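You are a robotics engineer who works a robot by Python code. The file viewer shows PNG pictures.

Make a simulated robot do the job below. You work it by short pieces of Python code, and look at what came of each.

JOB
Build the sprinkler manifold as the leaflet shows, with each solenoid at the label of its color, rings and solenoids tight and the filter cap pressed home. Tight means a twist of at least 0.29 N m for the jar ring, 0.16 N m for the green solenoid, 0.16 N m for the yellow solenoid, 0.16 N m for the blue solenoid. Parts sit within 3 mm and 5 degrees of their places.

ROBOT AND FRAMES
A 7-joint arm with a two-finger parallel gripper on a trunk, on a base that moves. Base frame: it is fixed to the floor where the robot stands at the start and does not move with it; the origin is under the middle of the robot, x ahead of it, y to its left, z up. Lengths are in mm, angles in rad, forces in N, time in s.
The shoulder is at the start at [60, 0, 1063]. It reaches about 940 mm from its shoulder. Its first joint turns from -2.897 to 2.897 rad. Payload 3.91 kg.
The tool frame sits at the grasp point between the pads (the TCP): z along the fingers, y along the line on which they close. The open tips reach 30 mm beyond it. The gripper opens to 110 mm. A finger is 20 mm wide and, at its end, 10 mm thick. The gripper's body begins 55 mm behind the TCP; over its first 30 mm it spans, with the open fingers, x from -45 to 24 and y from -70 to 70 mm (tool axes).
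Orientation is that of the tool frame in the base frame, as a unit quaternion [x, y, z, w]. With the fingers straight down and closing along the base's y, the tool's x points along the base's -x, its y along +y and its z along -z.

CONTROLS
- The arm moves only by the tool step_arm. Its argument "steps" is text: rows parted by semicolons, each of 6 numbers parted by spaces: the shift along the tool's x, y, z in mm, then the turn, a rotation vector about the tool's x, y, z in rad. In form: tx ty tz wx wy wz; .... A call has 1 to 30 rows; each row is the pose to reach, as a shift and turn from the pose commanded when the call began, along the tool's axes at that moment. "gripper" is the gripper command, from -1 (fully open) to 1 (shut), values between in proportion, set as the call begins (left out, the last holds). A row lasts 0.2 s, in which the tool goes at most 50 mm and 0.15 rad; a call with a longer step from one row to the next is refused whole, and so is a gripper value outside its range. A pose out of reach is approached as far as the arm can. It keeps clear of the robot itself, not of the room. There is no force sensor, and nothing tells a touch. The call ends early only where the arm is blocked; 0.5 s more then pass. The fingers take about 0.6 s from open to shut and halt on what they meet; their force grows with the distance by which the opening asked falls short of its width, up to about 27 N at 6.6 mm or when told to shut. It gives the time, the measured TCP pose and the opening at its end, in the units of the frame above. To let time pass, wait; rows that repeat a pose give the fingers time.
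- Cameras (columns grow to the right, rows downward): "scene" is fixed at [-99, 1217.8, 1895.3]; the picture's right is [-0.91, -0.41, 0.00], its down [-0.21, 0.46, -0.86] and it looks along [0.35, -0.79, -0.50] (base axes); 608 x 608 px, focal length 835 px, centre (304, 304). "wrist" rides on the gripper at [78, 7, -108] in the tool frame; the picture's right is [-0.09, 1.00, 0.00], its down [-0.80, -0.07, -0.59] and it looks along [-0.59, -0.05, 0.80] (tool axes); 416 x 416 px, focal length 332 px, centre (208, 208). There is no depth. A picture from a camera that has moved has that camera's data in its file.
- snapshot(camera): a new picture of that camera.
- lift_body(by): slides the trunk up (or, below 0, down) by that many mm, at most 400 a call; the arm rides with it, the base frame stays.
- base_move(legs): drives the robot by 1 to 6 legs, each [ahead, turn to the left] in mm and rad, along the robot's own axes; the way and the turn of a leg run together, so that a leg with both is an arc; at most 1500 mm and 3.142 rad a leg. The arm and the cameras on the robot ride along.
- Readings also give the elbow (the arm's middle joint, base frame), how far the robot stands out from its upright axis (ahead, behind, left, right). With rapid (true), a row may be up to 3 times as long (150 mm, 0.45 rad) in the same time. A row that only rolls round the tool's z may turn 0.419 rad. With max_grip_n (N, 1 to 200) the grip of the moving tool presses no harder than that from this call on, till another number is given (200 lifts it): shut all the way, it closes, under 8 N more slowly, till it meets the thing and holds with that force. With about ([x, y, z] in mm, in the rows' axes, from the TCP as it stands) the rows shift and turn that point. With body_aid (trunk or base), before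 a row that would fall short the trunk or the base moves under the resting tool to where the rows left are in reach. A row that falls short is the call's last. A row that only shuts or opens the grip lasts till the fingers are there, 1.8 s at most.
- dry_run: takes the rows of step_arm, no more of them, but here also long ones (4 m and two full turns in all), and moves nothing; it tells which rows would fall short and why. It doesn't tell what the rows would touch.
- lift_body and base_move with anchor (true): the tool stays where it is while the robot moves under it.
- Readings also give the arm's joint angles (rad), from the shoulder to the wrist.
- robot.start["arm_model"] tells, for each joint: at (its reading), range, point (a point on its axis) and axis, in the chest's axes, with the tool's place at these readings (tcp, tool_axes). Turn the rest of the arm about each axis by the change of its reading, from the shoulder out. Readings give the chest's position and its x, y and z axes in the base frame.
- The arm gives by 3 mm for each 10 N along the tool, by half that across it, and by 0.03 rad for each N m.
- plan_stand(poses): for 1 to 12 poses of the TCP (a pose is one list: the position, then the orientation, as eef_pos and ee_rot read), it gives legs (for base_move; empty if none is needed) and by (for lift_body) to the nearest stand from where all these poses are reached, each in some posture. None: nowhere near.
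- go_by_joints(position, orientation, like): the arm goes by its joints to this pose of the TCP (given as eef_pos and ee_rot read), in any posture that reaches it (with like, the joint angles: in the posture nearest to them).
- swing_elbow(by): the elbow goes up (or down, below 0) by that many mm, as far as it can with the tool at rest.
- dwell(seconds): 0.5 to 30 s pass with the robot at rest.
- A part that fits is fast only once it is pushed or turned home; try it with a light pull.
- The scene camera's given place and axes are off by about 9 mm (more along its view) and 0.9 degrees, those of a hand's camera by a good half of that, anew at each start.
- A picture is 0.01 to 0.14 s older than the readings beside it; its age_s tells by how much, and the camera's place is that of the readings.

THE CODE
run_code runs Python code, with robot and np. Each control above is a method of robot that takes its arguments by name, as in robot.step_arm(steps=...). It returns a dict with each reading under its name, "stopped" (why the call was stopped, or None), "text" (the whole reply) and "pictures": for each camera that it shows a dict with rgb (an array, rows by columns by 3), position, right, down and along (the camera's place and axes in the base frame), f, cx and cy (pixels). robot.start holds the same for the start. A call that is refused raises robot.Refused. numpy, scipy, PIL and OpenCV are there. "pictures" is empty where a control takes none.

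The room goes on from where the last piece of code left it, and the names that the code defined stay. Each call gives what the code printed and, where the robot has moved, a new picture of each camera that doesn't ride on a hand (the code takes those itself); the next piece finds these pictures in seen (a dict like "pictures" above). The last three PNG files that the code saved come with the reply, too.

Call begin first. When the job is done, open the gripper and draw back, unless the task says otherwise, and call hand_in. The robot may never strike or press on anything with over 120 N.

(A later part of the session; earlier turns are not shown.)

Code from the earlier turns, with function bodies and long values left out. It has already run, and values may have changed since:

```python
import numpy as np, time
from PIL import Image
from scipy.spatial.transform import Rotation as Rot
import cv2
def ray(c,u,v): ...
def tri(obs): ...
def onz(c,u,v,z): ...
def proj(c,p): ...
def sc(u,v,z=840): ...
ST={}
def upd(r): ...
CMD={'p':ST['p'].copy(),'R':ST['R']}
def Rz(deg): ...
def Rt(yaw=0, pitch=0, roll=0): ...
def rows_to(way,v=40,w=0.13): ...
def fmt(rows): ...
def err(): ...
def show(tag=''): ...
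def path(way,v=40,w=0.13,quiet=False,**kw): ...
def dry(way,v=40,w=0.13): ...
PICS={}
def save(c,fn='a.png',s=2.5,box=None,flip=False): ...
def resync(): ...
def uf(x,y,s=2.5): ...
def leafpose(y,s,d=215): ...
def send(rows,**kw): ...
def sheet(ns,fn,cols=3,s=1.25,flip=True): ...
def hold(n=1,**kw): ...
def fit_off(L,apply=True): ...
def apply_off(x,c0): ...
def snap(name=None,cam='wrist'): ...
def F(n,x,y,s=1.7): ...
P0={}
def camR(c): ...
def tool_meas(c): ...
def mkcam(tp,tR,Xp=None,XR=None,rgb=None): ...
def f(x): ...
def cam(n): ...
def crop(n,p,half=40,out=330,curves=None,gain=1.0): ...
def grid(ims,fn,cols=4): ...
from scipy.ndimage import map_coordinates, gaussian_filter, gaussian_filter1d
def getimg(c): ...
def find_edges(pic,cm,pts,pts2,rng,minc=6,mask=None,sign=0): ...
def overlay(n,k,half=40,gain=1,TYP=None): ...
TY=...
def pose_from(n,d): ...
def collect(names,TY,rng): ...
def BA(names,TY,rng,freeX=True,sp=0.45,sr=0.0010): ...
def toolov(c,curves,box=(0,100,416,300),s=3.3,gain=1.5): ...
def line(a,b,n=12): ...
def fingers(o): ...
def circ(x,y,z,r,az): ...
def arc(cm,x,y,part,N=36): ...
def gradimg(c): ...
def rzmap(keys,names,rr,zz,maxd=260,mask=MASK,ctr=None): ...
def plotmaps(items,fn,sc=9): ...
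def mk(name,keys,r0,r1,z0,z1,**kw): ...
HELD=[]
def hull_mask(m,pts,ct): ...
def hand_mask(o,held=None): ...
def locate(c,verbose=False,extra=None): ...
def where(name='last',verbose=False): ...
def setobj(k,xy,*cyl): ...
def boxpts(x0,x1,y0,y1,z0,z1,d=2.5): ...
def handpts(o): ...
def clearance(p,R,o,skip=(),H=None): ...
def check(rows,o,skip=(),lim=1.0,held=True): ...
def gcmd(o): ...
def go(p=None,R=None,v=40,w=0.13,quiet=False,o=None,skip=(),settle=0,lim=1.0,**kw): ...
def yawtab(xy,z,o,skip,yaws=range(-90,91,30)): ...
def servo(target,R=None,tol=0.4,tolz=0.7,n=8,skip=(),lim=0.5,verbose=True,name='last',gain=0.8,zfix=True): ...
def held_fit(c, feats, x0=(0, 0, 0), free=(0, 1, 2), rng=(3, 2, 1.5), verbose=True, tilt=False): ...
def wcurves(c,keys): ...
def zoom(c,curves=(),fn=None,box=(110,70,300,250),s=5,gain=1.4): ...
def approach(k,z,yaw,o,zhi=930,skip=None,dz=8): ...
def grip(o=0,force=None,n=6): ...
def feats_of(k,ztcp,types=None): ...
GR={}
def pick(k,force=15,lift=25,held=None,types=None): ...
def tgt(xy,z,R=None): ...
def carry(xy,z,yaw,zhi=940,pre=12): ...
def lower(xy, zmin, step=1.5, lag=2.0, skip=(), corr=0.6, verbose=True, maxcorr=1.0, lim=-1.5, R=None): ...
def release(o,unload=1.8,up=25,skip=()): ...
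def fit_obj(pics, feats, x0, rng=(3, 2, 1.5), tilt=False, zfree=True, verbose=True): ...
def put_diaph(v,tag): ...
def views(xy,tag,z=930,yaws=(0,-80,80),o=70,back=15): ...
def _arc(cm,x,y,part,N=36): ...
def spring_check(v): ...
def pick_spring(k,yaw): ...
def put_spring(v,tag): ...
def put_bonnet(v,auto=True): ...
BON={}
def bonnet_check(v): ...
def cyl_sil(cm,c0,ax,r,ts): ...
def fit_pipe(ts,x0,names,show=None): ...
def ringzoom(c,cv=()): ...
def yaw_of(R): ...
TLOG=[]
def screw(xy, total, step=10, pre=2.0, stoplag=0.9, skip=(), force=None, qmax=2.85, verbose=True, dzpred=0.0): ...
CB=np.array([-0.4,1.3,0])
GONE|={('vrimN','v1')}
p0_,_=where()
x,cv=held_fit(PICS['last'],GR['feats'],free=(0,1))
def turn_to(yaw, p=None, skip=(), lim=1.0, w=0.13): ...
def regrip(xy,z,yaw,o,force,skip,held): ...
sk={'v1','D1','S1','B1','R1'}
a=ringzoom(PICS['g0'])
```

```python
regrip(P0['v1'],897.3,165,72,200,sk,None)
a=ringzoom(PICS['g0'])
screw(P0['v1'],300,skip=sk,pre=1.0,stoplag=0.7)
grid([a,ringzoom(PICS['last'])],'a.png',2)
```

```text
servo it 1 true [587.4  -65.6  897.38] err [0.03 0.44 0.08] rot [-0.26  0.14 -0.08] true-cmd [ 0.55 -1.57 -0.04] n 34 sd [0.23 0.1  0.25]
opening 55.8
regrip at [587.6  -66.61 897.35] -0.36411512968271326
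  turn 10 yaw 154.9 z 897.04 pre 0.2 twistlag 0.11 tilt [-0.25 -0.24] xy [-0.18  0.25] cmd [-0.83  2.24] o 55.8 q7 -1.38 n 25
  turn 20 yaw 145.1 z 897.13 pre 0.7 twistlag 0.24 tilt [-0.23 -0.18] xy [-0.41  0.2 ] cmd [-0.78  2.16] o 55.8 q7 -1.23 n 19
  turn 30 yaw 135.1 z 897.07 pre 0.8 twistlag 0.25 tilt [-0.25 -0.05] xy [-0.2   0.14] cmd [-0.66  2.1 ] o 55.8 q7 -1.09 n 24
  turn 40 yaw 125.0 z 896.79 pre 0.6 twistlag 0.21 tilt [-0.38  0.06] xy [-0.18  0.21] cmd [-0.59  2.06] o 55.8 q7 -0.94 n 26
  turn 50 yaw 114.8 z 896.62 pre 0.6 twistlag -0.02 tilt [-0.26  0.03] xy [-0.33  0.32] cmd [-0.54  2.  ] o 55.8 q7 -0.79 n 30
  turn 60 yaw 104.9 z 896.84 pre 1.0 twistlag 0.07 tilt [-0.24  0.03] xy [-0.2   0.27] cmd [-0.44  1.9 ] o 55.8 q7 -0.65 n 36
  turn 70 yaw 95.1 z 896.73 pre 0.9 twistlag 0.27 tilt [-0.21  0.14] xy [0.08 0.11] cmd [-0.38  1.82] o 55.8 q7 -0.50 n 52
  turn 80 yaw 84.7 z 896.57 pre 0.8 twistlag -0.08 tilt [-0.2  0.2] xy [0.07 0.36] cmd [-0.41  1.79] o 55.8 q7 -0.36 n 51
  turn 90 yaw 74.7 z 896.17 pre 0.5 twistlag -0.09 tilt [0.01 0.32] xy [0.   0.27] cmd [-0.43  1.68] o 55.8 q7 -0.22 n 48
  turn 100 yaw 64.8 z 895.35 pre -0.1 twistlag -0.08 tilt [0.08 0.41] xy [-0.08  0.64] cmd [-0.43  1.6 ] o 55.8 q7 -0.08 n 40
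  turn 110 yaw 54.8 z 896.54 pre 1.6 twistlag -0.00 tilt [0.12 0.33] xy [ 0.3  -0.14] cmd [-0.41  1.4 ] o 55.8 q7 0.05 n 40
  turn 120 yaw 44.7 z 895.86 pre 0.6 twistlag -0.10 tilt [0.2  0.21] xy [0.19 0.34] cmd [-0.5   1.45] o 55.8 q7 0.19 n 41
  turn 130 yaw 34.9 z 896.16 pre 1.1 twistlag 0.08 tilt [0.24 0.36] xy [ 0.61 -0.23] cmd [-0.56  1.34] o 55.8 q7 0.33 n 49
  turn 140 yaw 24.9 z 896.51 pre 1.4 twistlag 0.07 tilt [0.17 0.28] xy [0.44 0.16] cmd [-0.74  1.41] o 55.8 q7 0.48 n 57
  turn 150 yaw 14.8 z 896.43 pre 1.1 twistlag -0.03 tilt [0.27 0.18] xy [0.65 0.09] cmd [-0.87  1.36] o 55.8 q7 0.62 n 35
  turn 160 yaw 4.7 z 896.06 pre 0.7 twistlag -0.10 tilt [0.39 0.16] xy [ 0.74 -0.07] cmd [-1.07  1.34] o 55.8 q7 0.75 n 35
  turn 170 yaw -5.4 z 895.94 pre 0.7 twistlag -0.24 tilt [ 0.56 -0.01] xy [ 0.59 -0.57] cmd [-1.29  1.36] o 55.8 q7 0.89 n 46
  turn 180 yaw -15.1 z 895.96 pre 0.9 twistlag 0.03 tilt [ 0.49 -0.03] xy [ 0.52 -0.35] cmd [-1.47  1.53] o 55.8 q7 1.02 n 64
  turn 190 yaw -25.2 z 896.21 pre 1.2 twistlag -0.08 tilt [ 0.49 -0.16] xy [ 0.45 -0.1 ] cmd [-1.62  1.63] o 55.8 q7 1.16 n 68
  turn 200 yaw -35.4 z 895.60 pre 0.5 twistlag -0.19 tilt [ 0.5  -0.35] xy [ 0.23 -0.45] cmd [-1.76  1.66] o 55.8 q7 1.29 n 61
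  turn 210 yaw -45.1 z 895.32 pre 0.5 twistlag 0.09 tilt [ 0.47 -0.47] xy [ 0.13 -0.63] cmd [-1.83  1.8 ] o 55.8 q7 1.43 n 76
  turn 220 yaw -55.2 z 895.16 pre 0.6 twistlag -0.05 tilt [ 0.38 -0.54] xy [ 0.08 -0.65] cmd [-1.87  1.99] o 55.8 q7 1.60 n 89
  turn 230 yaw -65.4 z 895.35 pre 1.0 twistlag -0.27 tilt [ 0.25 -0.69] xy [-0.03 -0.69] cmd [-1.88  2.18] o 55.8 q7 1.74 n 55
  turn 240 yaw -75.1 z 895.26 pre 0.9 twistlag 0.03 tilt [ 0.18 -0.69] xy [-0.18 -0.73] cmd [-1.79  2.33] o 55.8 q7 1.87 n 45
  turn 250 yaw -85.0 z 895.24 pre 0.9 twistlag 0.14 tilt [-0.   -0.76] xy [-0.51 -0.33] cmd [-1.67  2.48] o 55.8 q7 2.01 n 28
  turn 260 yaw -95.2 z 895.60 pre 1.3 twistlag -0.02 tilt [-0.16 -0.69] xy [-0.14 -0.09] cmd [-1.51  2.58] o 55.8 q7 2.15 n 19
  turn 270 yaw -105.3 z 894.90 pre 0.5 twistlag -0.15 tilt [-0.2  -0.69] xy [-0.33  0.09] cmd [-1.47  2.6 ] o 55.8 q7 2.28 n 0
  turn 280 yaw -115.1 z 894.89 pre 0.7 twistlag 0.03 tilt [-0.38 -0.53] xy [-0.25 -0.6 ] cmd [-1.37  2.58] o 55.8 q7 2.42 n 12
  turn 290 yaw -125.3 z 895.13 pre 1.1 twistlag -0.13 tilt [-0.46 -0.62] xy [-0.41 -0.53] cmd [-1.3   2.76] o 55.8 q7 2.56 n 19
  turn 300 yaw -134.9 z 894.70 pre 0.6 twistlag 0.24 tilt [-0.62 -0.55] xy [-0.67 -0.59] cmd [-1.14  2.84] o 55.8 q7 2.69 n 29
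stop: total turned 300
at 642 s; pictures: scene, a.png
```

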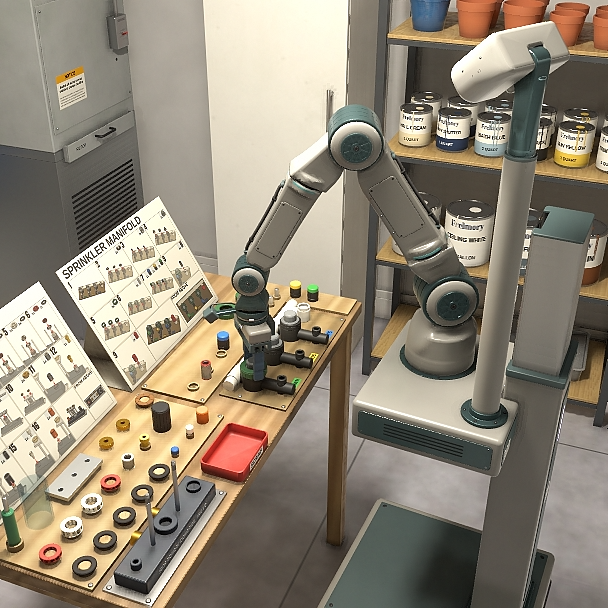

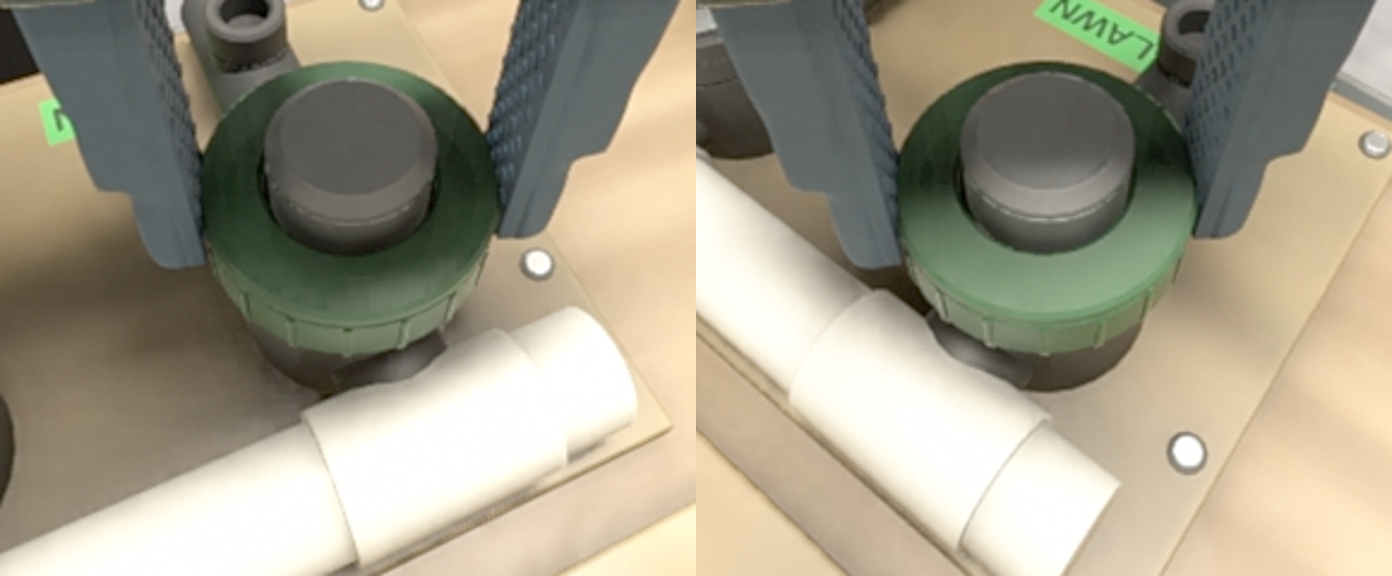

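```python
go(np.r_[P0['v1'][:2]+[-0.4,1.3],894.8],quiet=True,skip=sk)
CB[:2]=[-0.4,1.3]
regrip(P0['v1'],894.8,150,72,200,sk,None)
a=ringzoom(PICS['g0'])
screw(P0['v1'],280,step=7,skip=sk,pre=0.8,stoplag=0.65)
grid([a,ringzoom(PICS['last'])],'a.png',2)
```

```text
servo it 8 true [586.52 -66.26 894.4 ] err [-0.86 -0.22 -0.4 ] rot [ 0.1  -0.16  0.03] true-cmd [ 0.47 -1.41 -0.45] n 32 sd [0.19 0.08 0.24]
opening 56.9
regrip at [586.73 -65.67 895.14] 0.7498610118808826
  turn 7 yaw 143.5 z 895.08 pre 0.5 twistlag 0.37 tilt [-0.06  0.06] xy [-0.39 -0.01] cmd [-0.68  0.82] o 56.9 q7 -1.22 n 20
  turn 14 yaw 136.4 z 895.33 pre 0.9 twistlag 0.35 tilt [-0.04  0.17] xy [-0.1   0.01] cmd [-0.56  0.82] o 56.9 q7 -1.11 n 23
  turn 21 yaw 129.2 z 894.89 pre 0.4 twistlag 0.13 tilt [-0.02  0.24] xy [-0.27 -0.14] cmd [-0.53  0.82] o 56.9 q7 -1.01 n 22
  turn 28 yaw 122.5 z 895.26 pre 1.0 twistlag 0.42 tilt [0.07 0.42] xy [0.12 0.02] cmd [-0.45  0.86] o 56.9 q7 -0.91 n 30
  turn 35 yaw 115.4 z 895.18 pre 0.8 twistlag 0.27 tilt [-0.01  0.31] xy [ 0.1 -0.1] cmd [-0.49  0.85] o 56.9 q7 -0.81 n 30
  turn 42 yaw 108.2 z 894.51 pre 0.1 twistlag 0.10 tilt [-0.17  0.34] xy [-0.25  0.24] cmd [-0.52  0.88] o 56.9 q7 -0.69 n 35
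  turn 49 yaw 101.4 z 894.77 pre 0.7 twistlag 0.34 tilt [0.04 0.35] xy [-0.15  0.13] cmd [-0.44  0.81] o 56.9 q7 -0.60 n 46
  turn 56 yaw 94.2 z 895.00 pre 1.0 twistlag 0.16 tilt [0.05 0.3 ] xy [-0.05  0.05] cmd [-0.4   0.77] o 56.9 q7 -0.50 n 52
  turn 63 yaw 87.3 z 894.56 pre 0.5 twistlag 0.20 tilt [-0.04  0.32] xy [-0.09  0.22] cmd [-0.38  0.76] o 56.9 q7 -0.40 n 52
  turn 70 yaw 80.5 z 894.04 pre 0.1 twistlag 0.38 tilt [-0.01  0.32] xy [-0.19  0.43] cmd [-0.36  0.69] o 56.9 q7 -0.30 n 49
  turn 77 yaw 73.5 z 894.22 pre 0.6 twistlag 0.43 tilt [0.14 0.33] xy [-0.17  0.44] cmd [-0.3   0.56] o 56.9 q7 -0.19 n 46
  turn 84 yaw 66.3 z 894.62 pre 1.1 twistlag 0.26 tilt [0.13 0.32] xy [0.03 0.11] cmd [-0.25  0.43] o 56.9 q7 -0.10 n 40
  turn 91 yaw 59.3 z 894.37 pre 0.7 twistlag 0.22 tilt [0.14 0.34] xy [-0.    0.13] cmd [-0.26  0.4 ] o 56.9 q7 0.00 n 37
  turn 98 yaw 52.0 z 894.25 pre 0.6 twistlag -0.08 tilt [0.27 0.41] xy [0.09 0.  ] cmd [-0.26  0.36] o 56.9 q7 0.10 n 42
  turn 105 yaw 45.2 z 894.21 pre 0.7 twistlag 0.10 tilt [0.23 0.41] xy [0.11 0.14] cmd [-0.28  0.36] o 56.9 q7 0.19 n 43
  turn 112 yaw 38.4 z 894.09 pre 0.6 twistlag 0.28 tilt [0.38 0.29] xy [0.12 0.11] cmd [-0.32  0.31] o 56.9 q7 0.29 n 40
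  turn 119 yaw 31.3 z 894.28 pre 0.9 twistlag 0.18 tilt [0.39 0.19] xy [0.41 0.05] cmd [-0.35  0.28] o 56.9 q7 0.38 n 49
  turn 126 yaw 24.3 z 894.55 pre 1.1 twistlag 0.17 tilt [0.48 0.23] xy [ 0.53 -0.06] cmd [-0.48  0.27] o 56.9 q7 0.48 n 47
  turn 133 yaw 17.3 z 894.62 pre 1.0 twistlag 0.27 tilt [0.61 0.13] xy [ 0.5  -0.24] cmd [-0.64  0.28] o 56.9 q7 0.57 n 38
  turn 140 yaw 10.1 z 893.86 pre 0.2 twistlag 0.06 tilt [0.64 0.05] xy [ 0.63 -0.17] cmd [-0.78  0.36] o 56.9 q7 0.69 n 31
  turn 147 yaw 3.2 z 894.55 pre 1.2 twistlag 0.12 tilt [0.71 0.02] xy [ 0.51 -0.21] cmd [-0.97  0.41] o 56.9 q7 0.78 n 33
  turn 154 yaw -3.9 z 894.69 pre 1.1 twistlag 0.06 tilt [0.77 0.03] xy [ 0.38 -0.42] cmd [-1.13  0.47] o 56.9 q7 0.87 n 43
  turn 161 yaw -11.0 z 894.85 pre 1.1 twistlag -0.07 tilt [ 0.77 -0.18] xy [ 0.22 -0.21] cmd [-1.24  0.6 ] o 56.9 q7 0.97 n 56
  turn 168 yaw -17.7 z 894.75 pre 0.9 twistlag 0.19 tilt [ 0.76 -0.33] xy [ 0.1  -0.28] cmd [-1.31  0.66] o 56.9 q7 1.06 n 63
  turn 175 yaw -24.7 z 894.63 pre 0.7 twistlag 0.24 tilt [ 0.75 -0.39] xy [ 0.09 -0.12] cmd [-1.34  0.74] o 56.9 q7 1.16 n 70
  turn 182 yaw -31.8 z 894.70 pre 0.8 twistlag 0.15 tilt [ 0.71 -0.53] xy [ 0.   -0.13] cmd [-1.36  0.78] o 57.0 q7 1.26 n 62
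  turn 189 yaw -39.0 z 894.38 pre 0.5 twistlag -0.11 tilt [ 0.54 -0.47] xy [ 0.05 -0.19] cmd [-1.37  0.82] o 57.0 q7 1.36 n 57
  turn 196 yaw -45.9 z 894.01 pre 0.3 twistlag 0.07 tilt [ 0.46 -0.61] xy [-0.08 -0.3 ] cmd [-1.38  0.87] o 56.9 q7 1.45 n 78
  turn 203 yaw -52.6 z 893.86 pre 0.4 twistlag 0.30 tilt [ 0.34 -0.72] xy [-0.18 -0.54] cmd [-1.36  0.96] o 56.9 q7 1.55 n 89
  turn 210 yaw -59.8 z 894.08 pre 0.8 twistlag 0.17 tilt [ 0.32 -0.72] xy [-0.17 -0.45] cmd [-1.3   1.12] o 57.0 q7 1.66 n 57
  turn 217 yaw -66.8 z 894.28 pre 1.0 twistlag 0.12 tilt [ 0.24 -0.76] xy [-0.14 -0.19] cmd [-1.25  1.26] o 56.9 q7 1.76 n 57
  turn 224 yaw -73.7 z 893.90 pre 0.5 twistlag 0.22 tilt [ 0.16 -0.75] xy [-0.25 -0.41] cmd [-1.21  1.32] o 56.9 q7 1.85 n 46
  turn 231 yaw -80.6 z 894.26 pre 1.0 twistlag 0.37 tilt [ 0.03 -0.76] xy [-0.14 -0.03] cmd [-1.14  1.44] o 56.9 q7 1.95 n 34
  turn 238 yaw -87.5 z 893.72 pre 0.4 twistlag 0.40 tilt [ 0.06 -0.77] xy [-0.55 -0.29] cmd [-1.09  1.45] o 56.9 q7 2.04 n 27
  turn 245 yaw -94.7 z 894.08 pre 0.9 twistlag 0.25 tilt [-0.1  -0.69] xy [-0.04  0.1 ] cmd [-0.93  1.54] o 57.0 q7 2.14 n 21
  turn 252 yaw -101.3 z 893.66 pre 0.5 twistlag 0.65 tilt [-0.11 -0.83] xy [ 0.14 -0.1 ] cmd [-0.92  1.51] o 56.9 q7 2.23 n 5
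stop: lag turned 252
at 681 s; pictures: scene, a.png
```

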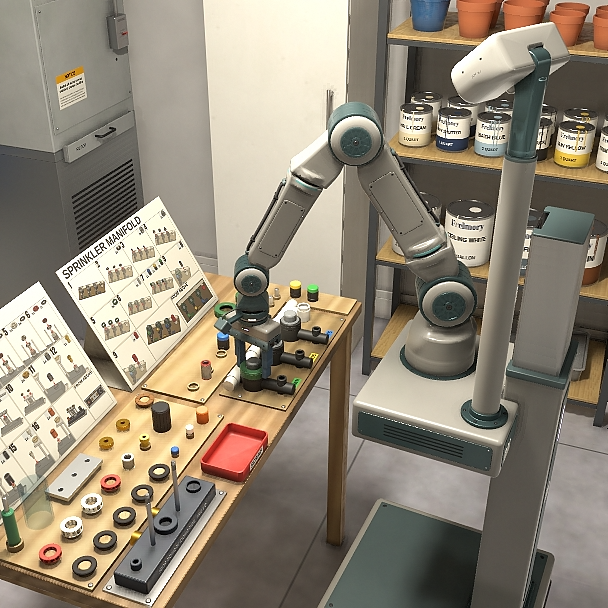

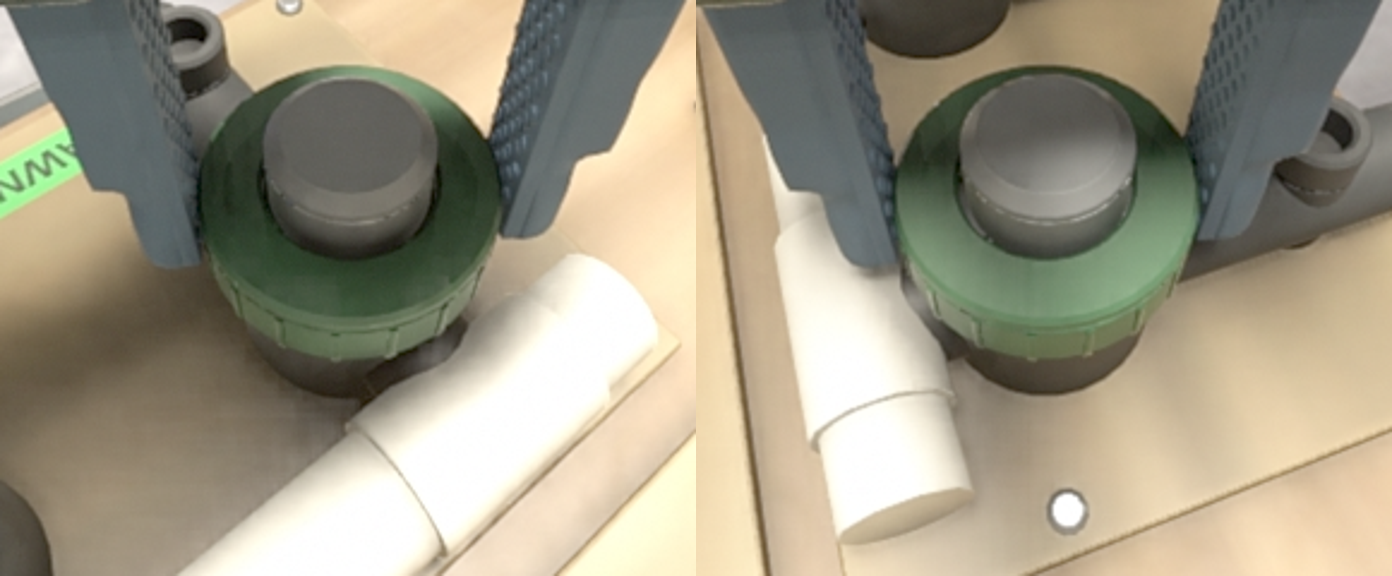

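```python
a=ringzoom(PICS['last'])
screw(P0['v1'],34,step=2,skip=sk,pre=0.6,stoplag=1.4)
grid([a,ringzoom(PICS['last'])],'a.png',2)
```

```text
turn 2 yaw -103.5 z 893.47 pre 0.3 twistlag 0.46 tilt [-0.14 -0.77] xy [ 0.67 -0.52] cmd [-0.96  1.54] o 56.9 q7 2.25 n 0
  turn 4 yaw -105.4 z 893.52 pre 0.5 twistlag 0.56 tilt [-0.16 -0.71] xy [-0.02 -0.79] cmd [-1.16  1.69] o 56.9 q7 2.28 n 0
  turn 6 yaw -107.3 z 893.98 pre 1.0 twistlag 0.61 tilt [-0.2  -0.75] xy [ 0.14 -0.  ] cmd [-1.15  1.93] o 56.9 q7 2.31 n 0
  turn 8 yaw -109.5 z 893.58 pre 0.4 twistlag 0.44 tilt [-0.22 -0.74] xy [ 0.15 -0.39] cmd [-1.19  1.93] o 56.9 q7 2.34 n 0
  turn 10 yaw -111.4 z 893.54 pre 0.5 twistlag 0.50 tilt [-0.29 -0.71] xy [ 0.17 -0.47] cmd [-1.23  2.05] o 56.9 q7 2.37 n 5
  turn 12 yaw -113.2 z 893.14 pre 0.1 twistlag 0.69 tilt [-0.36 -0.62] xy [ 0.49 -0.61] cmd [-1.28  2.19] o 56.9 q7 2.39 n 6
  turn 14 yaw -115.3 z 893.70 pre 0.9 twistlag 0.59 tilt [-0.51 -0.67] xy [-0.34 -0.24] cmd [-1.38  2.3 ] o 56.9 q7 2.42 n 12
  turn 16 yaw -117.3 z 894.08 pre 1.1 twistlag 0.61 tilt [-0.42 -0.55] xy [-0.14  0.  ] cmd [-1.28  2.36] o 56.9 q7 2.45 n 13
  turn 18 yaw -119.2 z 893.98 pre 0.8 twistlag 0.73 tilt [-0.48 -0.46] xy [ 0.06 -0.17] cmd [-1.24  2.36] o 56.9 q7 2.47 n 15
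  turn 20 yaw -121.2 z 893.79 pre 0.5 twistlag 0.77 tilt [-0.46 -0.42] xy [-0.09 -0.17] cmd [-1.24  2.38] o 56.9 q7 2.50 n 17
  turn 22 yaw -123.2 z 893.80 pre 0.6 twistlag 0.74 tilt [-0.6  -0.54] xy [-0.28  0.01] cmd [-1.2  2.4] o 56.9 q7 2.53 n 19
  turn 24 yaw -125.2 z 893.80 pre 0.6 twistlag 0.73 tilt [-0.62 -0.54] xy [-0.18 -0.02] cmd [-1.12  2.4 ] o 56.9 q7 2.55 n 20
  turn 26 yaw -127.0 z 893.97 pre 0.8 twistlag 0.91 tilt [-0.6  -0.58] xy [-0.28  0.16] cmd [-1.06  2.41] o 57.0 q7 2.58 n 21
  turn 28 yaw -128.9 z 893.85 pre 0.6 twistlag 1.07 tilt [-0.51 -0.55] xy [-0.29 -0.05] cmd [-0.98  2.36] o 56.9 q7 2.63 n 19
  turn 30 yaw -130.8 z 893.33 pre 0.1 twistlag 1.13 tilt [-0.55 -0.56] xy [-0.67 -0.39] cmd [-0.89  2.37] o 56.9 q7 2.66 n 19
  turn 32 yaw -133.0 z 893.85 pre 0.9 twistlag 0.95 tilt [-0.66 -0.31] xy [-0.17  0.28] cmd [-0.69  2.49] o 57.0 q7 2.69 n 25
  turn 34 yaw -134.8 z 893.16 pre 0.0 twistlag 1.13 tilt [-0.62 -0.34] xy [-0.58 -0.41] cmd [-0.64  2.41] o 56.9 q7 2.71 n 31
stop: total turned 34
at 690 s; pictures: scene, a.png
```

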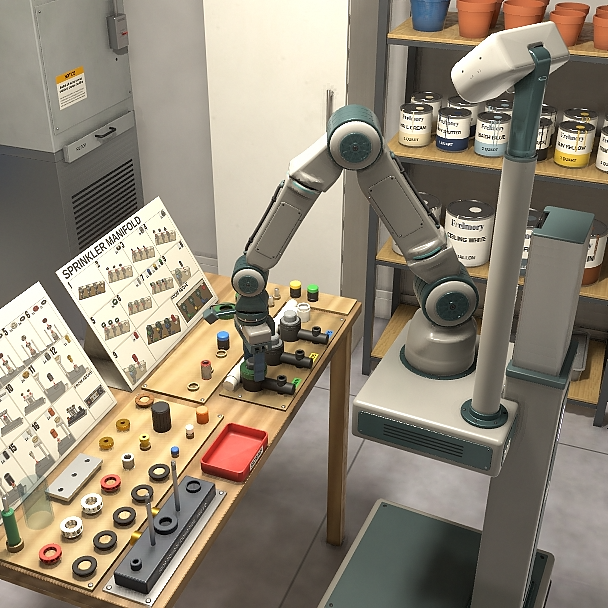

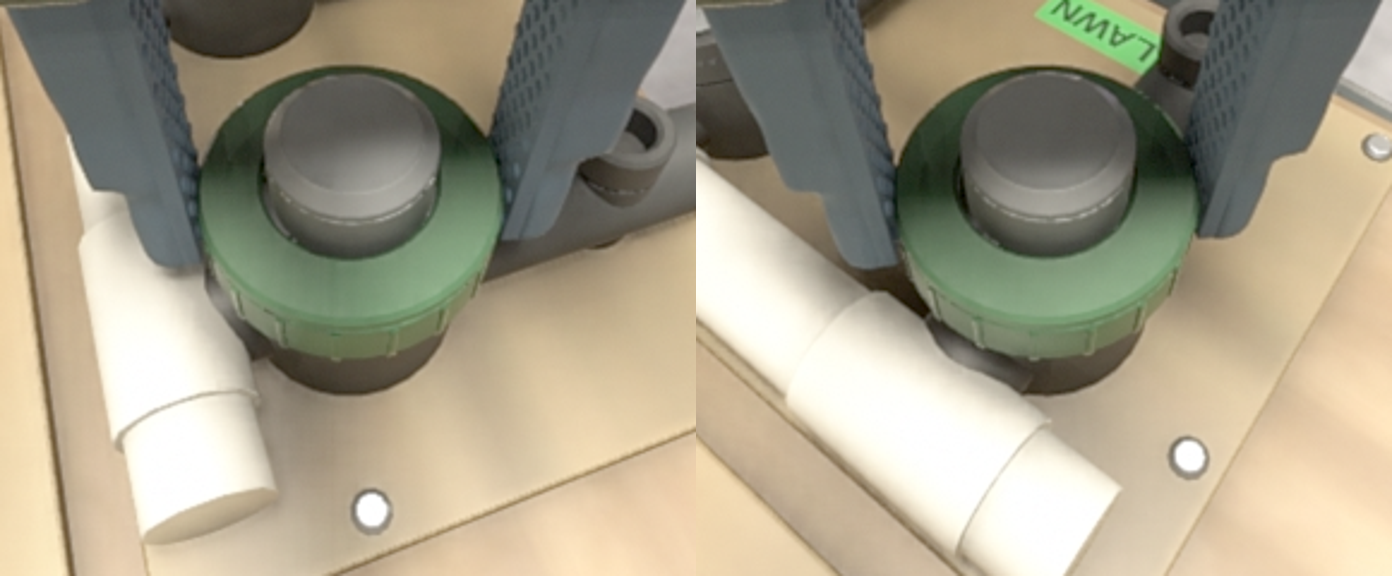

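```python
screw(P0['v1'],6,step=2,skip=sk,pre=0.6,stoplag=1.5,qmax=2.9)
def unload_release(o,up,skip):
    p,Rm=where();y=yaw_of(Rm)
    go(np.r_[p[:2]+[-0.4,1.2],p[2]],Rt(y-0.2),quiet=True,settle=1,skip=skip,lim=-1)
    hold(4,gripper=gcmd(o));HELD[:]=[];assert ST['open']>o-2
    go(CMD['p']+[0,0,up],v=8,quiet=True,skip=skip,settle=1)
unload_release(72,50,sk)
setobj('R1',P0['v1'],(29.5,877))
turn_to(-80)
RING={}
def ring_check(v,dz=32.3):
    n_=views(P0[v],v+'i',950,yaws=(-80,0),o=80)
    x,cf=fit_obj([PICS[n] for n in n_],[('far',29.03,842.85+dz),('near',29.08,828.23+dz),('near',16.56,843.3+dz)],P0[v],rng=(2,1.5),tilt=True);RING[v]=x
    return [crop(n,np.r_[P0[v][:2],870],65,500,cf(PICS[n]),1.4) for n in n_]
grid(ring_check('v1'),'a.png',2)
```

```text
turn 2 yaw -137.0 z 893.96 pre 1.1 twistlag 0.92 tilt [-0.71 -0.39] xy [ 0.17 -0.05] cmd [-0.46  2.53] o 56.9 q7 2.74 n 31
  turn 4 yaw -138.7 z 893.65 pre 0.5 twistlag 1.19 tilt [-0.51 -0.39] xy [-0.16 -0.17] cmd [-0.51  2.55] o 57.0 q7 2.76 n 39
  turn 6 yaw -140.9 z 893.43 pre 0.4 twistlag 1.04 tilt [-0.31 -0.27] xy [ 0.22 -0.23] cmd [-0.47  2.56] o 56.9 q7 2.79 n 32
stop: total turned 6
obj xy [587.64 -65.87] shift [0.27 0.17 0.43] tilt [-1.09  1.69] sd [0.08 0.08 0.17] [0.41 0.4 ] n 131 med 0.22
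at 700 s; pictures: scene, a.png
```

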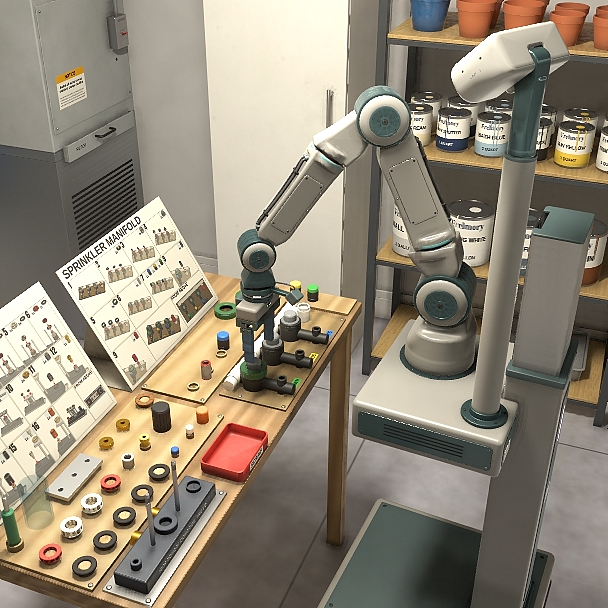

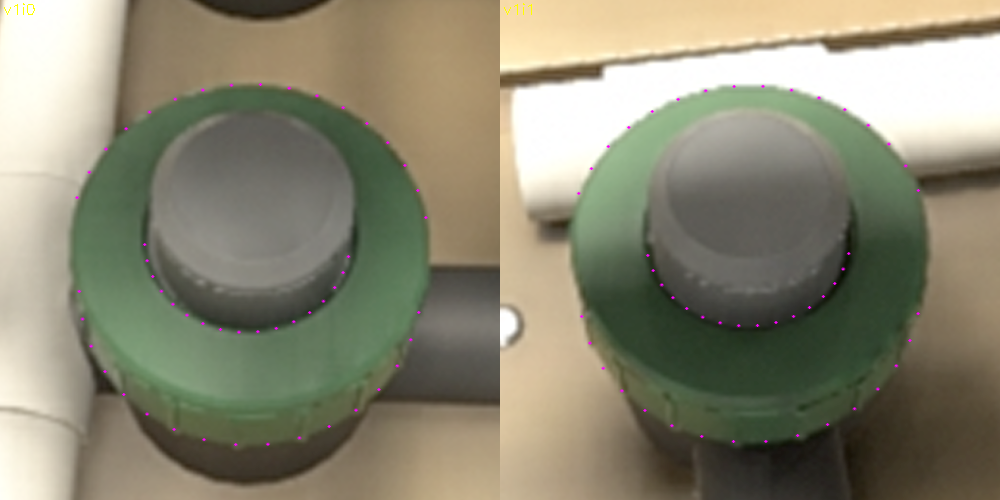

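```python
approach('r2',861.2,45,71,zhi=945)
pick('r2',200,held=[(30.5,828,844)])
```

```text
servo it 1 true [ 785.19 -301.77  883.96] err [ 0.31 -0.56 -0.24] rot [0.04 0.16 0.06] true-cmd [ 0.75 -1.62  0.53] n 71 sd [0.1  0.08 0.19]
servo it 1 true [ 784.89 -301.    869.68] err [0.02 0.2  0.48] rot [-0.21 -0.45  0.17] true-cmd [ 0.74 -1.5   0.47] n 70 sd [0.1  0.08 0.19]
cl 2.7 board t=706.7 p [ 783.7 -299.9  861.3] e [-0.45 -0.4   0.08] rot [-0.27 -0.14  0.29] open 71.2 q [ 0.38  0.83  0.38  1.61 -0.41  0.77 -0.62]
servo it 1 true [ 784.83 -301.11  861.2 ] err [-0.05  0.09  0.  ] rot [-0.02  0.32 -0.4 ] true-cmd [ 0.28 -1.52  0.34] n 72 sd [0.1  0.07 0.17]
opening 56.1
grasp at [ 784.75 -301.06  861.  ] off [ 0.01 -0.2  -0.  ]
held shift [-0.   -0.25  0.  ] tilt [-0.  0.] sd [0.06 0.07 0.05] n [27, 22, 20] med 0.18
cl 13.5 board t=710.7 p [ 785.2 -301.5  885.3] e [ 0.65 -1.9  -0.57] rot [ 0.02 -0.07 -0.12] open 56.1 q [ 0.39  0.8   0.39  1.59 -0.38  0.83 -0.64]
held shift [ 0.06 -0.17  0.  ] tilt [-0.   -0.01] sd [0.06 0.07 0.05] n [28, 22, 23] med 0.22
at 711 s; pictures: scene, a.png
```

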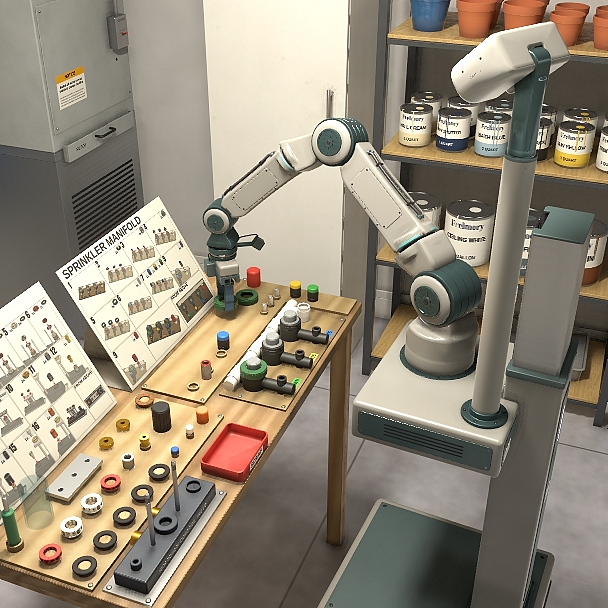

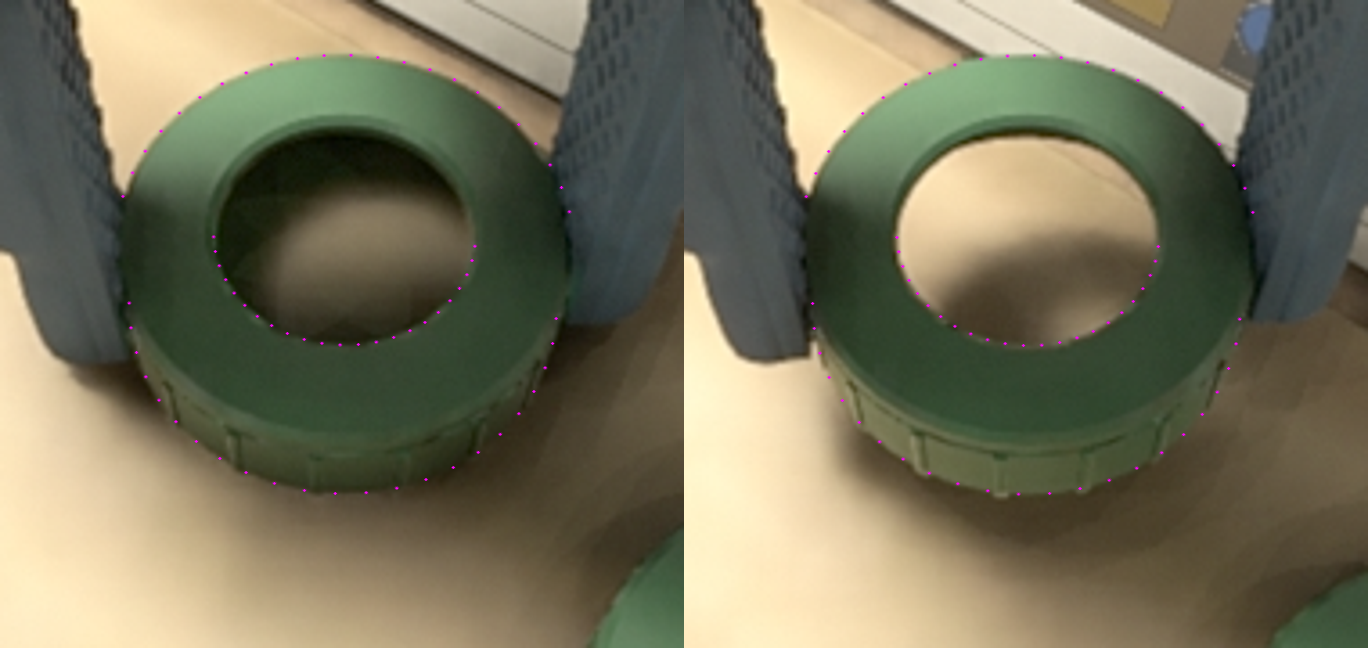

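```python
GR['x']=np.array([0.05,0,0,0,0])
TY['RoutF']=(['v1'],'far',29.03,842.85+32.7);TY['RbotN']=(['v1'],'near',29.08,828.23+32.7);GONE|={('vB','v1')}
def ring_start(v,yaw=110):
    i=v[1];sk={v,'D'+i,'S'+i,'B'+i,'R'+i};dz=GR['z']-861.3
    carry(P0[v],928+dz,yaw,zhi=955,pre=10)
    xy=(P0[v][:2]*2+BON[v][:2])/3
    p,l=lower(xy,916+dz,step=3,lag=2.2,skip=sk,verbose=False);assert l<2.2
    servo(tgt(xy,915+dz),tol=0.4,tolz=1.2,skip=sk)
    GONE.add(('vrimN',v))
    p,l=lower(xy,897+dz,step=1.5,lag=2.2,skip=sk)
    print('thread start err',p[2]-900.2-dz);assert abs(p[2]-900.2-dz)<1.0
    CB[:2]=[-0.4,1.3];a=ringzoom(PICS['last'])
    why,d=screw(P0[v],330,step=15,skip=sk,stoplag=0.8)
    p0_,_=where()
    go(np.r_[CMD['p'][:2],p0_[2]+2.5],quiet=True,settle=1,skip=sk,v=2);p,_=where();print('pull: rose',p[2]-p0_[2])
    go(np.r_[CMD['p'][:2],p0_[2]],quiet=True,settle=1,skip=sk)
    grid([a,ringzoom(PICS['last'])],'a.png',2);setobj('R'+i,P0[v],(29.5,882))
    return sk,d,p0_[2]
sk,TOT,zc=ring_start('v2')
```

```text
servo it 2 true [ 592.84 -170.52  937.75] err [0.11 0.33 0.05] rot [-0.19 -0.16  0.21] true-cmd [ 0.17 -1.34  0.22] n 74 sd [0.12 0.11 0.17]
servo it 0 true [ 592.82 -171.04  928.41] err [ 0.09 -0.19  0.71] rot [-0.21 -0.16  0.25] true-cmd [ 0.15 -1.87  0.88] n 59 sd [0.12 0.11 0.15]
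servo it 0 true [ 592.65 -170.78  915.6 ] err [-0.38  0.07  0.9 ] rot [-0.14 -0.17  0.22] true-cmd [ 0.22 -2.09  0.07] n 51 sd [0.11 0.11 0.14]
  z 914.04 lag -0.05 xyerr [0.23 1.21] cmdxy [-0.37  2.12] rot [-0.13 -0.19  0.21] o 56.1
  z 913.00 lag 0.41 xyerr [-0.43 -0.01] cmdxy [-0.51  1.39] rot [-0.15 -0.25  0.2 ] o 56.1
  z 911.51 lag 0.42 xyerr [-0.22 -0.13] cmdxy [-0.25  1.4 ] rot [-0.16 -0.22  0.24] o 56.1
  z 910.23 lag 0.64 xyerr [-0.29 -0.15] cmdxy [-0.12  1.48] rot [-0.13 -0.23  0.25] o 56.1
  z 908.45 lag 0.36 xyerr [0.97 0.33] cmdxy [0.06 1.57] rot [-0.21 -0.17  0.19] o 56.1
  z 907.46 lag 0.86 xyerr [-0.1  -0.13] cmdxy [-0.53  1.37] rot [-0.1  -0.24  0.25] o 56.1
  z 905.23 lag 0.14 xyerr [ 0.04 -0.  ] cmdxy [-0.47  1.45] rot [-0.13 -0.2   0.18] o 56.1
  z 904.17 lag 0.58 xyerr [-0.05  0.1 ] cmdxy [-0.49  1.45] rot [-0.14 -0.21  0.22] o 56.1
  z 902.66 lag 0.57 xyerr [ 0.33 -0.49] cmdxy [-0.46  1.39] rot [-0.12 -0.21  0.19] o 56.1
  z 901.20 lag 0.61 xyerr [-0.02  0.35] cmdxy [-0.66  1.68] rot [-0.28 -0.17  0.22] o 56.1
  z 900.24 lag 1.15 xyerr [-0.34 -0.1 ] cmdxy [-0.64  1.47] rot [-0.16 -0.15  0.16] o 56.1
  z 900.20 lag 2.61 xyerr [-0.37 -0.08] cmdxy [-0.44  1.53] rot [-0.15 -0.15  0.16] o 56.0
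thread start err 0.3037493784771641
  turn 15 yaw 95.0 z 899.90 pre 2.1 twistlag 0.00 tilt [-0.13 -0.12] xy [-0.1  -0.24] cmd [-0.12  1.54] o 56.0 q7 -1.01 n 62
  turn 30 yaw 80.3 z 899.88 pre 2.0 twistlag 0.25 tilt [-0.16 -0.  ] xy [-0.07  0.03] cmd [-0.09  1.61] o 56.0 q7 -0.81 n 87
  turn 45 yaw 65.0 z 899.75 pre 1.9 twistlag 0.03 tilt [-0.19 -0.02] xy [-0.18  0.15] cmd [-0.07  1.6 ] o 56.0 q7 -0.60 n 113
  turn 60 yaw 49.9 z 899.17 pre 1.4 twistlag -0.09 tilt [-0.13  0.2 ] xy [-0.    0.13] cmd [-0.02  1.56] o 56.0 q7 -0.40 n 68
  turn 75 yaw 35.2 z 899.76 pre 2.3 twistlag 0.21 tilt [-0.1   0.15] xy [ 0.13 -0.13] cmd [-0.01  1.52] o 56.0 q7 -0.20 n 74
  turn 90 yaw 20.0 z 899.84 pre 2.2 twistlag -0.03 tilt [-0.02  0.27] xy [0.33 0.02] cmd [-0.05  1.56] o 56.0 q7 0.01 n 53
  turn 105 yaw 4.9 z 899.93 pre 2.2 twistlag -0.08 tilt [0.05 0.21] xy [0.41 0.02] cmd [-0.15  1.55] o 56.0 q7 0.22 n 43
  turn 120 yaw -9.7 z 899.56 pre 1.7 twistlag 0.26 tilt [0.08 0.18] xy [0.23 0.04] cmd [-0.28  1.55] o 56.0 q7 0.42 n 70
  turn 135 yaw -24.7 z 899.14 pre 1.4 twistlag 0.34 tilt [0.11 0.14] xy [0.25 0.02] cmd [-0.35  1.53] o 56.0 q7 0.62 n 77
  turn 150 yaw -39.8 z 899.04 pre 1.6 twistlag 0.24 tilt [ 0.07 -0.03] xy [0.12 0.04] cmd [-0.42  1.53] o 56.0 q7 0.83 n 69
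  turn 165 yaw -55.0 z 898.80 pre 1.6 twistlag -0.04 tilt [-0.04  0.03] xy [ 0.08 -0.02] cmd [-0.46  1.52] o 56.0 q7 1.05 n 103
  turn 180 yaw -70.1 z 899.09 pre 2.1 twistlag -0.14 tilt [ 0.04 -0.05] xy [ 0.02 -0.07] cmd [-0.48  1.52] o 56.0 q7 1.25 n 70
  turn 195 yaw -85.2 z 899.16 pre 2.1 twistlag -0.18 tilt [0.12 0.04] xy [ 0.08 -0.06] cmd [-0.49  1.54] o 56.0 q7 1.46 n 52
  turn 210 yaw -100.0 z 899.09 pre 2.0 twistlag 0.00 tilt [0.09 0.1 ] xy [ 0.22 -0.05] cmd [-0.51  1.56] o 56.0 q7 1.68 n 27
  turn 225 yaw -115.0 z 899.12 pre 2.0 twistlag 0.01 tilt [0.12 0.06] xy [ 0.2  -0.13] cmd [-0.58  1.58] o 56.0 q7 1.89 n 46
  turn 240 yaw -129.8 z 898.57 pre 1.5 twistlag 0.19 tilt [0.18 0.02] xy [-0.22 -0.24] cmd [-0.64  1.61] o 56.0 q7 2.09 n 56
  turn 255 yaw -144.8 z 898.63 pre 1.8 twistlag 0.22 tilt [ 0.17 -0.02] xy [ 0.02 -0.17] cmd [-0.57  1.68] o 56.0 q7 2.29 n 76
  turn 270 yaw -159.8 z 898.75 pre 2.0 twistlag 0.24 tilt [ 0.05 -0.1 ] xy [ 0.2  -0.24] cmd [-0.58  1.74] o 56.0 q7 2.50 n 73
  turn 285 yaw -175.1 z 898.70 pre 2.0 twistlag -0.10 tilt [ 0.06 -0.05] xy [ 0.33 -0.37] cmd [-0.64  1.81] o 56.0 q7 2.71 n 62
stop: wrist turned 285
pull: rose -0.012073873434928828
at 746 s; pictures: scene, a.png
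```

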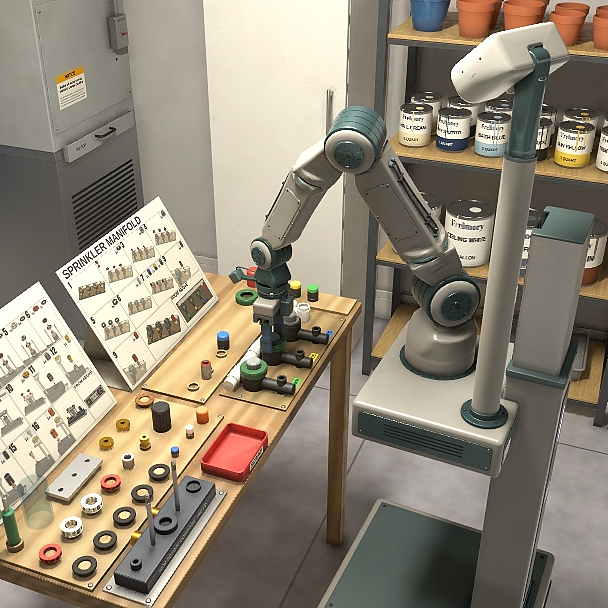

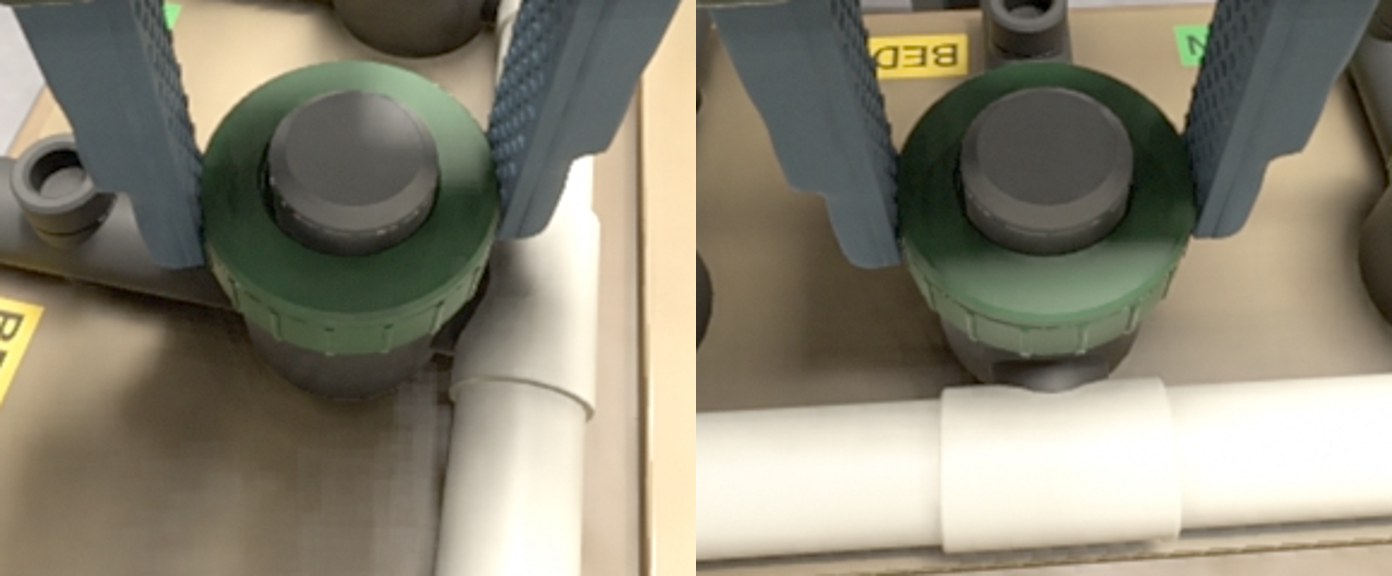

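```python
def stroke(v,total,step=15,yaw=160,stoplag=0.75,o=72,force=200,pre=0.9):
    global TOT
    p,_=where();CB[:2]=[-0.4,1.3]
    go(np.r_[P0[v][:2]+CB[:2],p[2]],Rt(yaw_of(CMD['R'])),quiet=True,skip=sk,lim=0)
    regrip(P0[v],p[2],yaw,o,force,sk,None);TLOG.clear()
    why,d=screw(P0[v],total,step=step,skip=sk,pre=pre,stoplag=stoplag,verbose=False);TOT+=d
    print('z',np.array([t[1][2] for t in TLOG]).round(1));print('lag',np.array([t[2][2] for t in TLOG]));print('total',TOT)
    return why
a=stroke('v2',315)
if a!='lag': stroke('v2',315)
Image.fromarray(ringzoom(PICS['last'])).save('a.png')
```

```text
servo it 3 true [ 592.72 -170.62  898.86] err [-0.03  0.27  0.12] rot [ 0.22  0.13 -0.09] true-cmd [ 0.44 -1.77  0.07] n 57 sd [0.19 0.11 0.22]
opening 55.8
regrip at [ 592.86 -171.06  898.99] -0.16165765344416497
stop: total turned 315
z [899.  899.  899.3 898.7 898.6 898.3 898.7 898.5 898.2 898.4 898.2 897.5 897.3 897.4 897.6 897.6 897.5 897.5 897.3 896.8 897. ]
lag [ 0.12  0.07  0.24  0.23 -0.08  0.24  0.15  0.21  0.15 -0.12 -0.05 -0.01  0.12  0.37 -0.08  0.1   0.32 -0.02 -0.07 -0.01  0.24]
total 600
servo it 1 true [ 593.04 -170.95  897.3 ] err [ 0.29 -0.06  0.28] rot [-0.15 -0.06  0.01] true-cmd [ 1.04 -1.47  0.67] n 50 sd [0.22 0.11 0.25]
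opening 57.1
regrip at [ 592.68 -171.05  897.6 ] 0.009929903779423738
stop: total turned 315
z [897.4 897.3 896.9 897.  896.9 896.6 896.2 896.7 897.3 896.8 896.7 896.5 895.8 896.1 896.  896.1 896.  895.3 895.5 895.4 895.5]
lag [ 0.35 -0.09  0.14  0.19  0.29 -0.02 -0.11  0.05  0.16  0.07  0.23  0.26 -0.07  0.3   0.15  0.08 -0.02  0.01  0.   -0.05  0.  ]
total 915
at 806 s; pictures: scene, a.png
```

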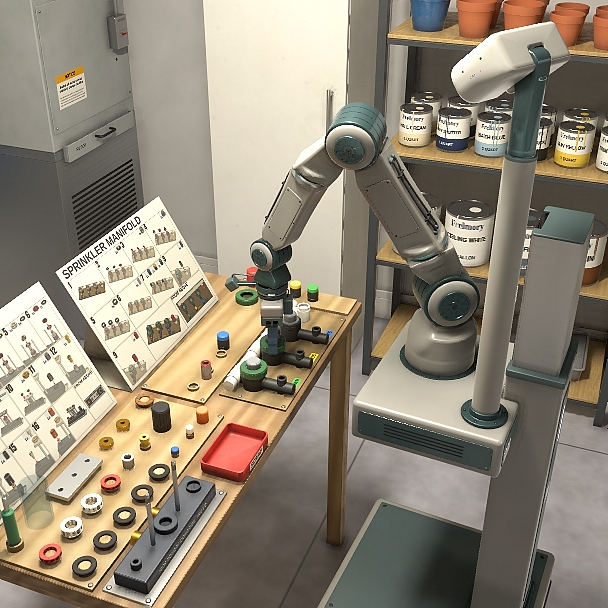

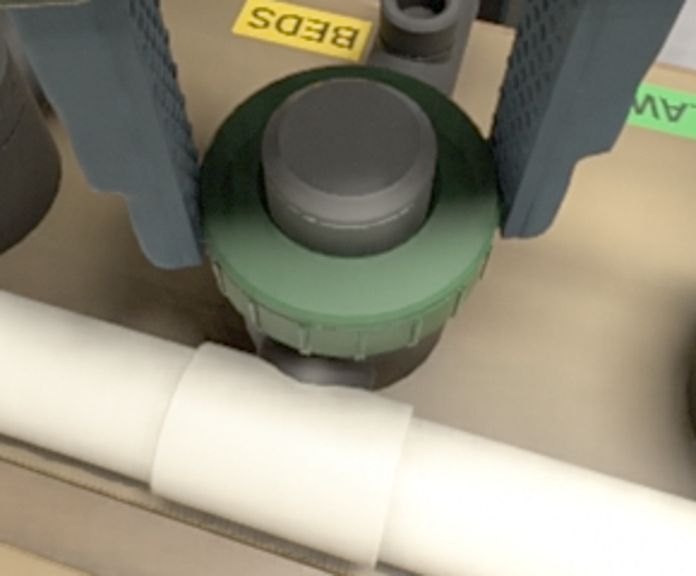

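```python
def rib_strip(c,r=29.3,z0=23,z1=30,half=50):
    ct=mkcam(np.zeros(3),Rot.identity());az=np.radians(np.arange(-half,half,0.25))
    A,Z=np.meshgrid(az,np.linspace(z0,z1,12));q=proj(ct,np.stack([r*np.cos(A),r*np.sin(A),Z],-1))
    s=map_coordinates(sum(getimg(c)),[q[...,1]-.5,q[...,0]-.5],order=1).mean(0);s=np.log(s+10);return s-gaussian_filter1d(s,16)
def tighten(v,maxdeg,step,target,strip_kw={},nave=3,pre=0.6):
    global TOT
    lags=[];strips=[rib_strip(PICS['last'],**strip_kw)];d=0
    import io,contextlib
    while d<maxdeg:
        TLOG.clear()
        with contextlib.redirect_stdout(io.StringIO()): why,dd=screw(P0[v],step,step=step,skip=sk,pre=pre,stoplag=9,verbose=False,qmax=2.9)
        if not dd: print('wrist');break
        d+=dd;TOT+=dd;lags.append(TLOG[-1][2][2]);strips.append(rib_strip(PICS['last'],**strip_kw))
        if np.mean(lags[-nave:])>target or lags[-1]>target+0.5: break
    print('lags',np.array(lags),'total',TOT,'z %.2f'%TLOG[-1][1][2] if TLOG else '')
    S=np.array(strips);S=np.clip(128+S/np.abs(S).max(1,keepdims=True)*127,0,255).astype(np.uint8)
    return np.array(lags),cv2.resize(S,(S.shape[1]*2,S.shape[0]*12),interpolation=cv2.INTER_NEAREST)
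a=stroke('v2',135,step=15,yaw=160,stoplag=0.6)
L,S=tighten('v2',120,3,1.15)
Image.fromarray(S).save('b.png');Image.fromarray(ringzoom(PICS['last'])).save('a.png')
```

```text
servo it 1 true [ 592.69 -170.75  895.1 ] err [-0.05  0.15 -0.4 ] rot [-0.11 -0.03 -0.04] true-cmd [-0.06 -1.56 -0.36] n 50 sd [0.21 0.1  0.23]
opening 55.6
regrip at [ 592.65 -171.18  896.1 ] -0.006533393502926132
stop: total turned 135
z [895.9 896.1 895.7 895.9 895.7 895.5 895.6 895.6 895.6]
lag [-0.06  0.04 -0.   -0.12  0.25  0.26 -0.2   0.29  0.08]
total 1050
lags [0.42 0.33 0.12 0.05 0.39 0.37 0.14 0.14 0.13 0.17 0.42 0.68 0.55 0.78 0.53 1.06 0.95 0.97 1.13 1.19 0.92 1.32 0.93 1.32] total 1122 z 894.94
at 837 s; pictures: scene, b.png, a.png
```

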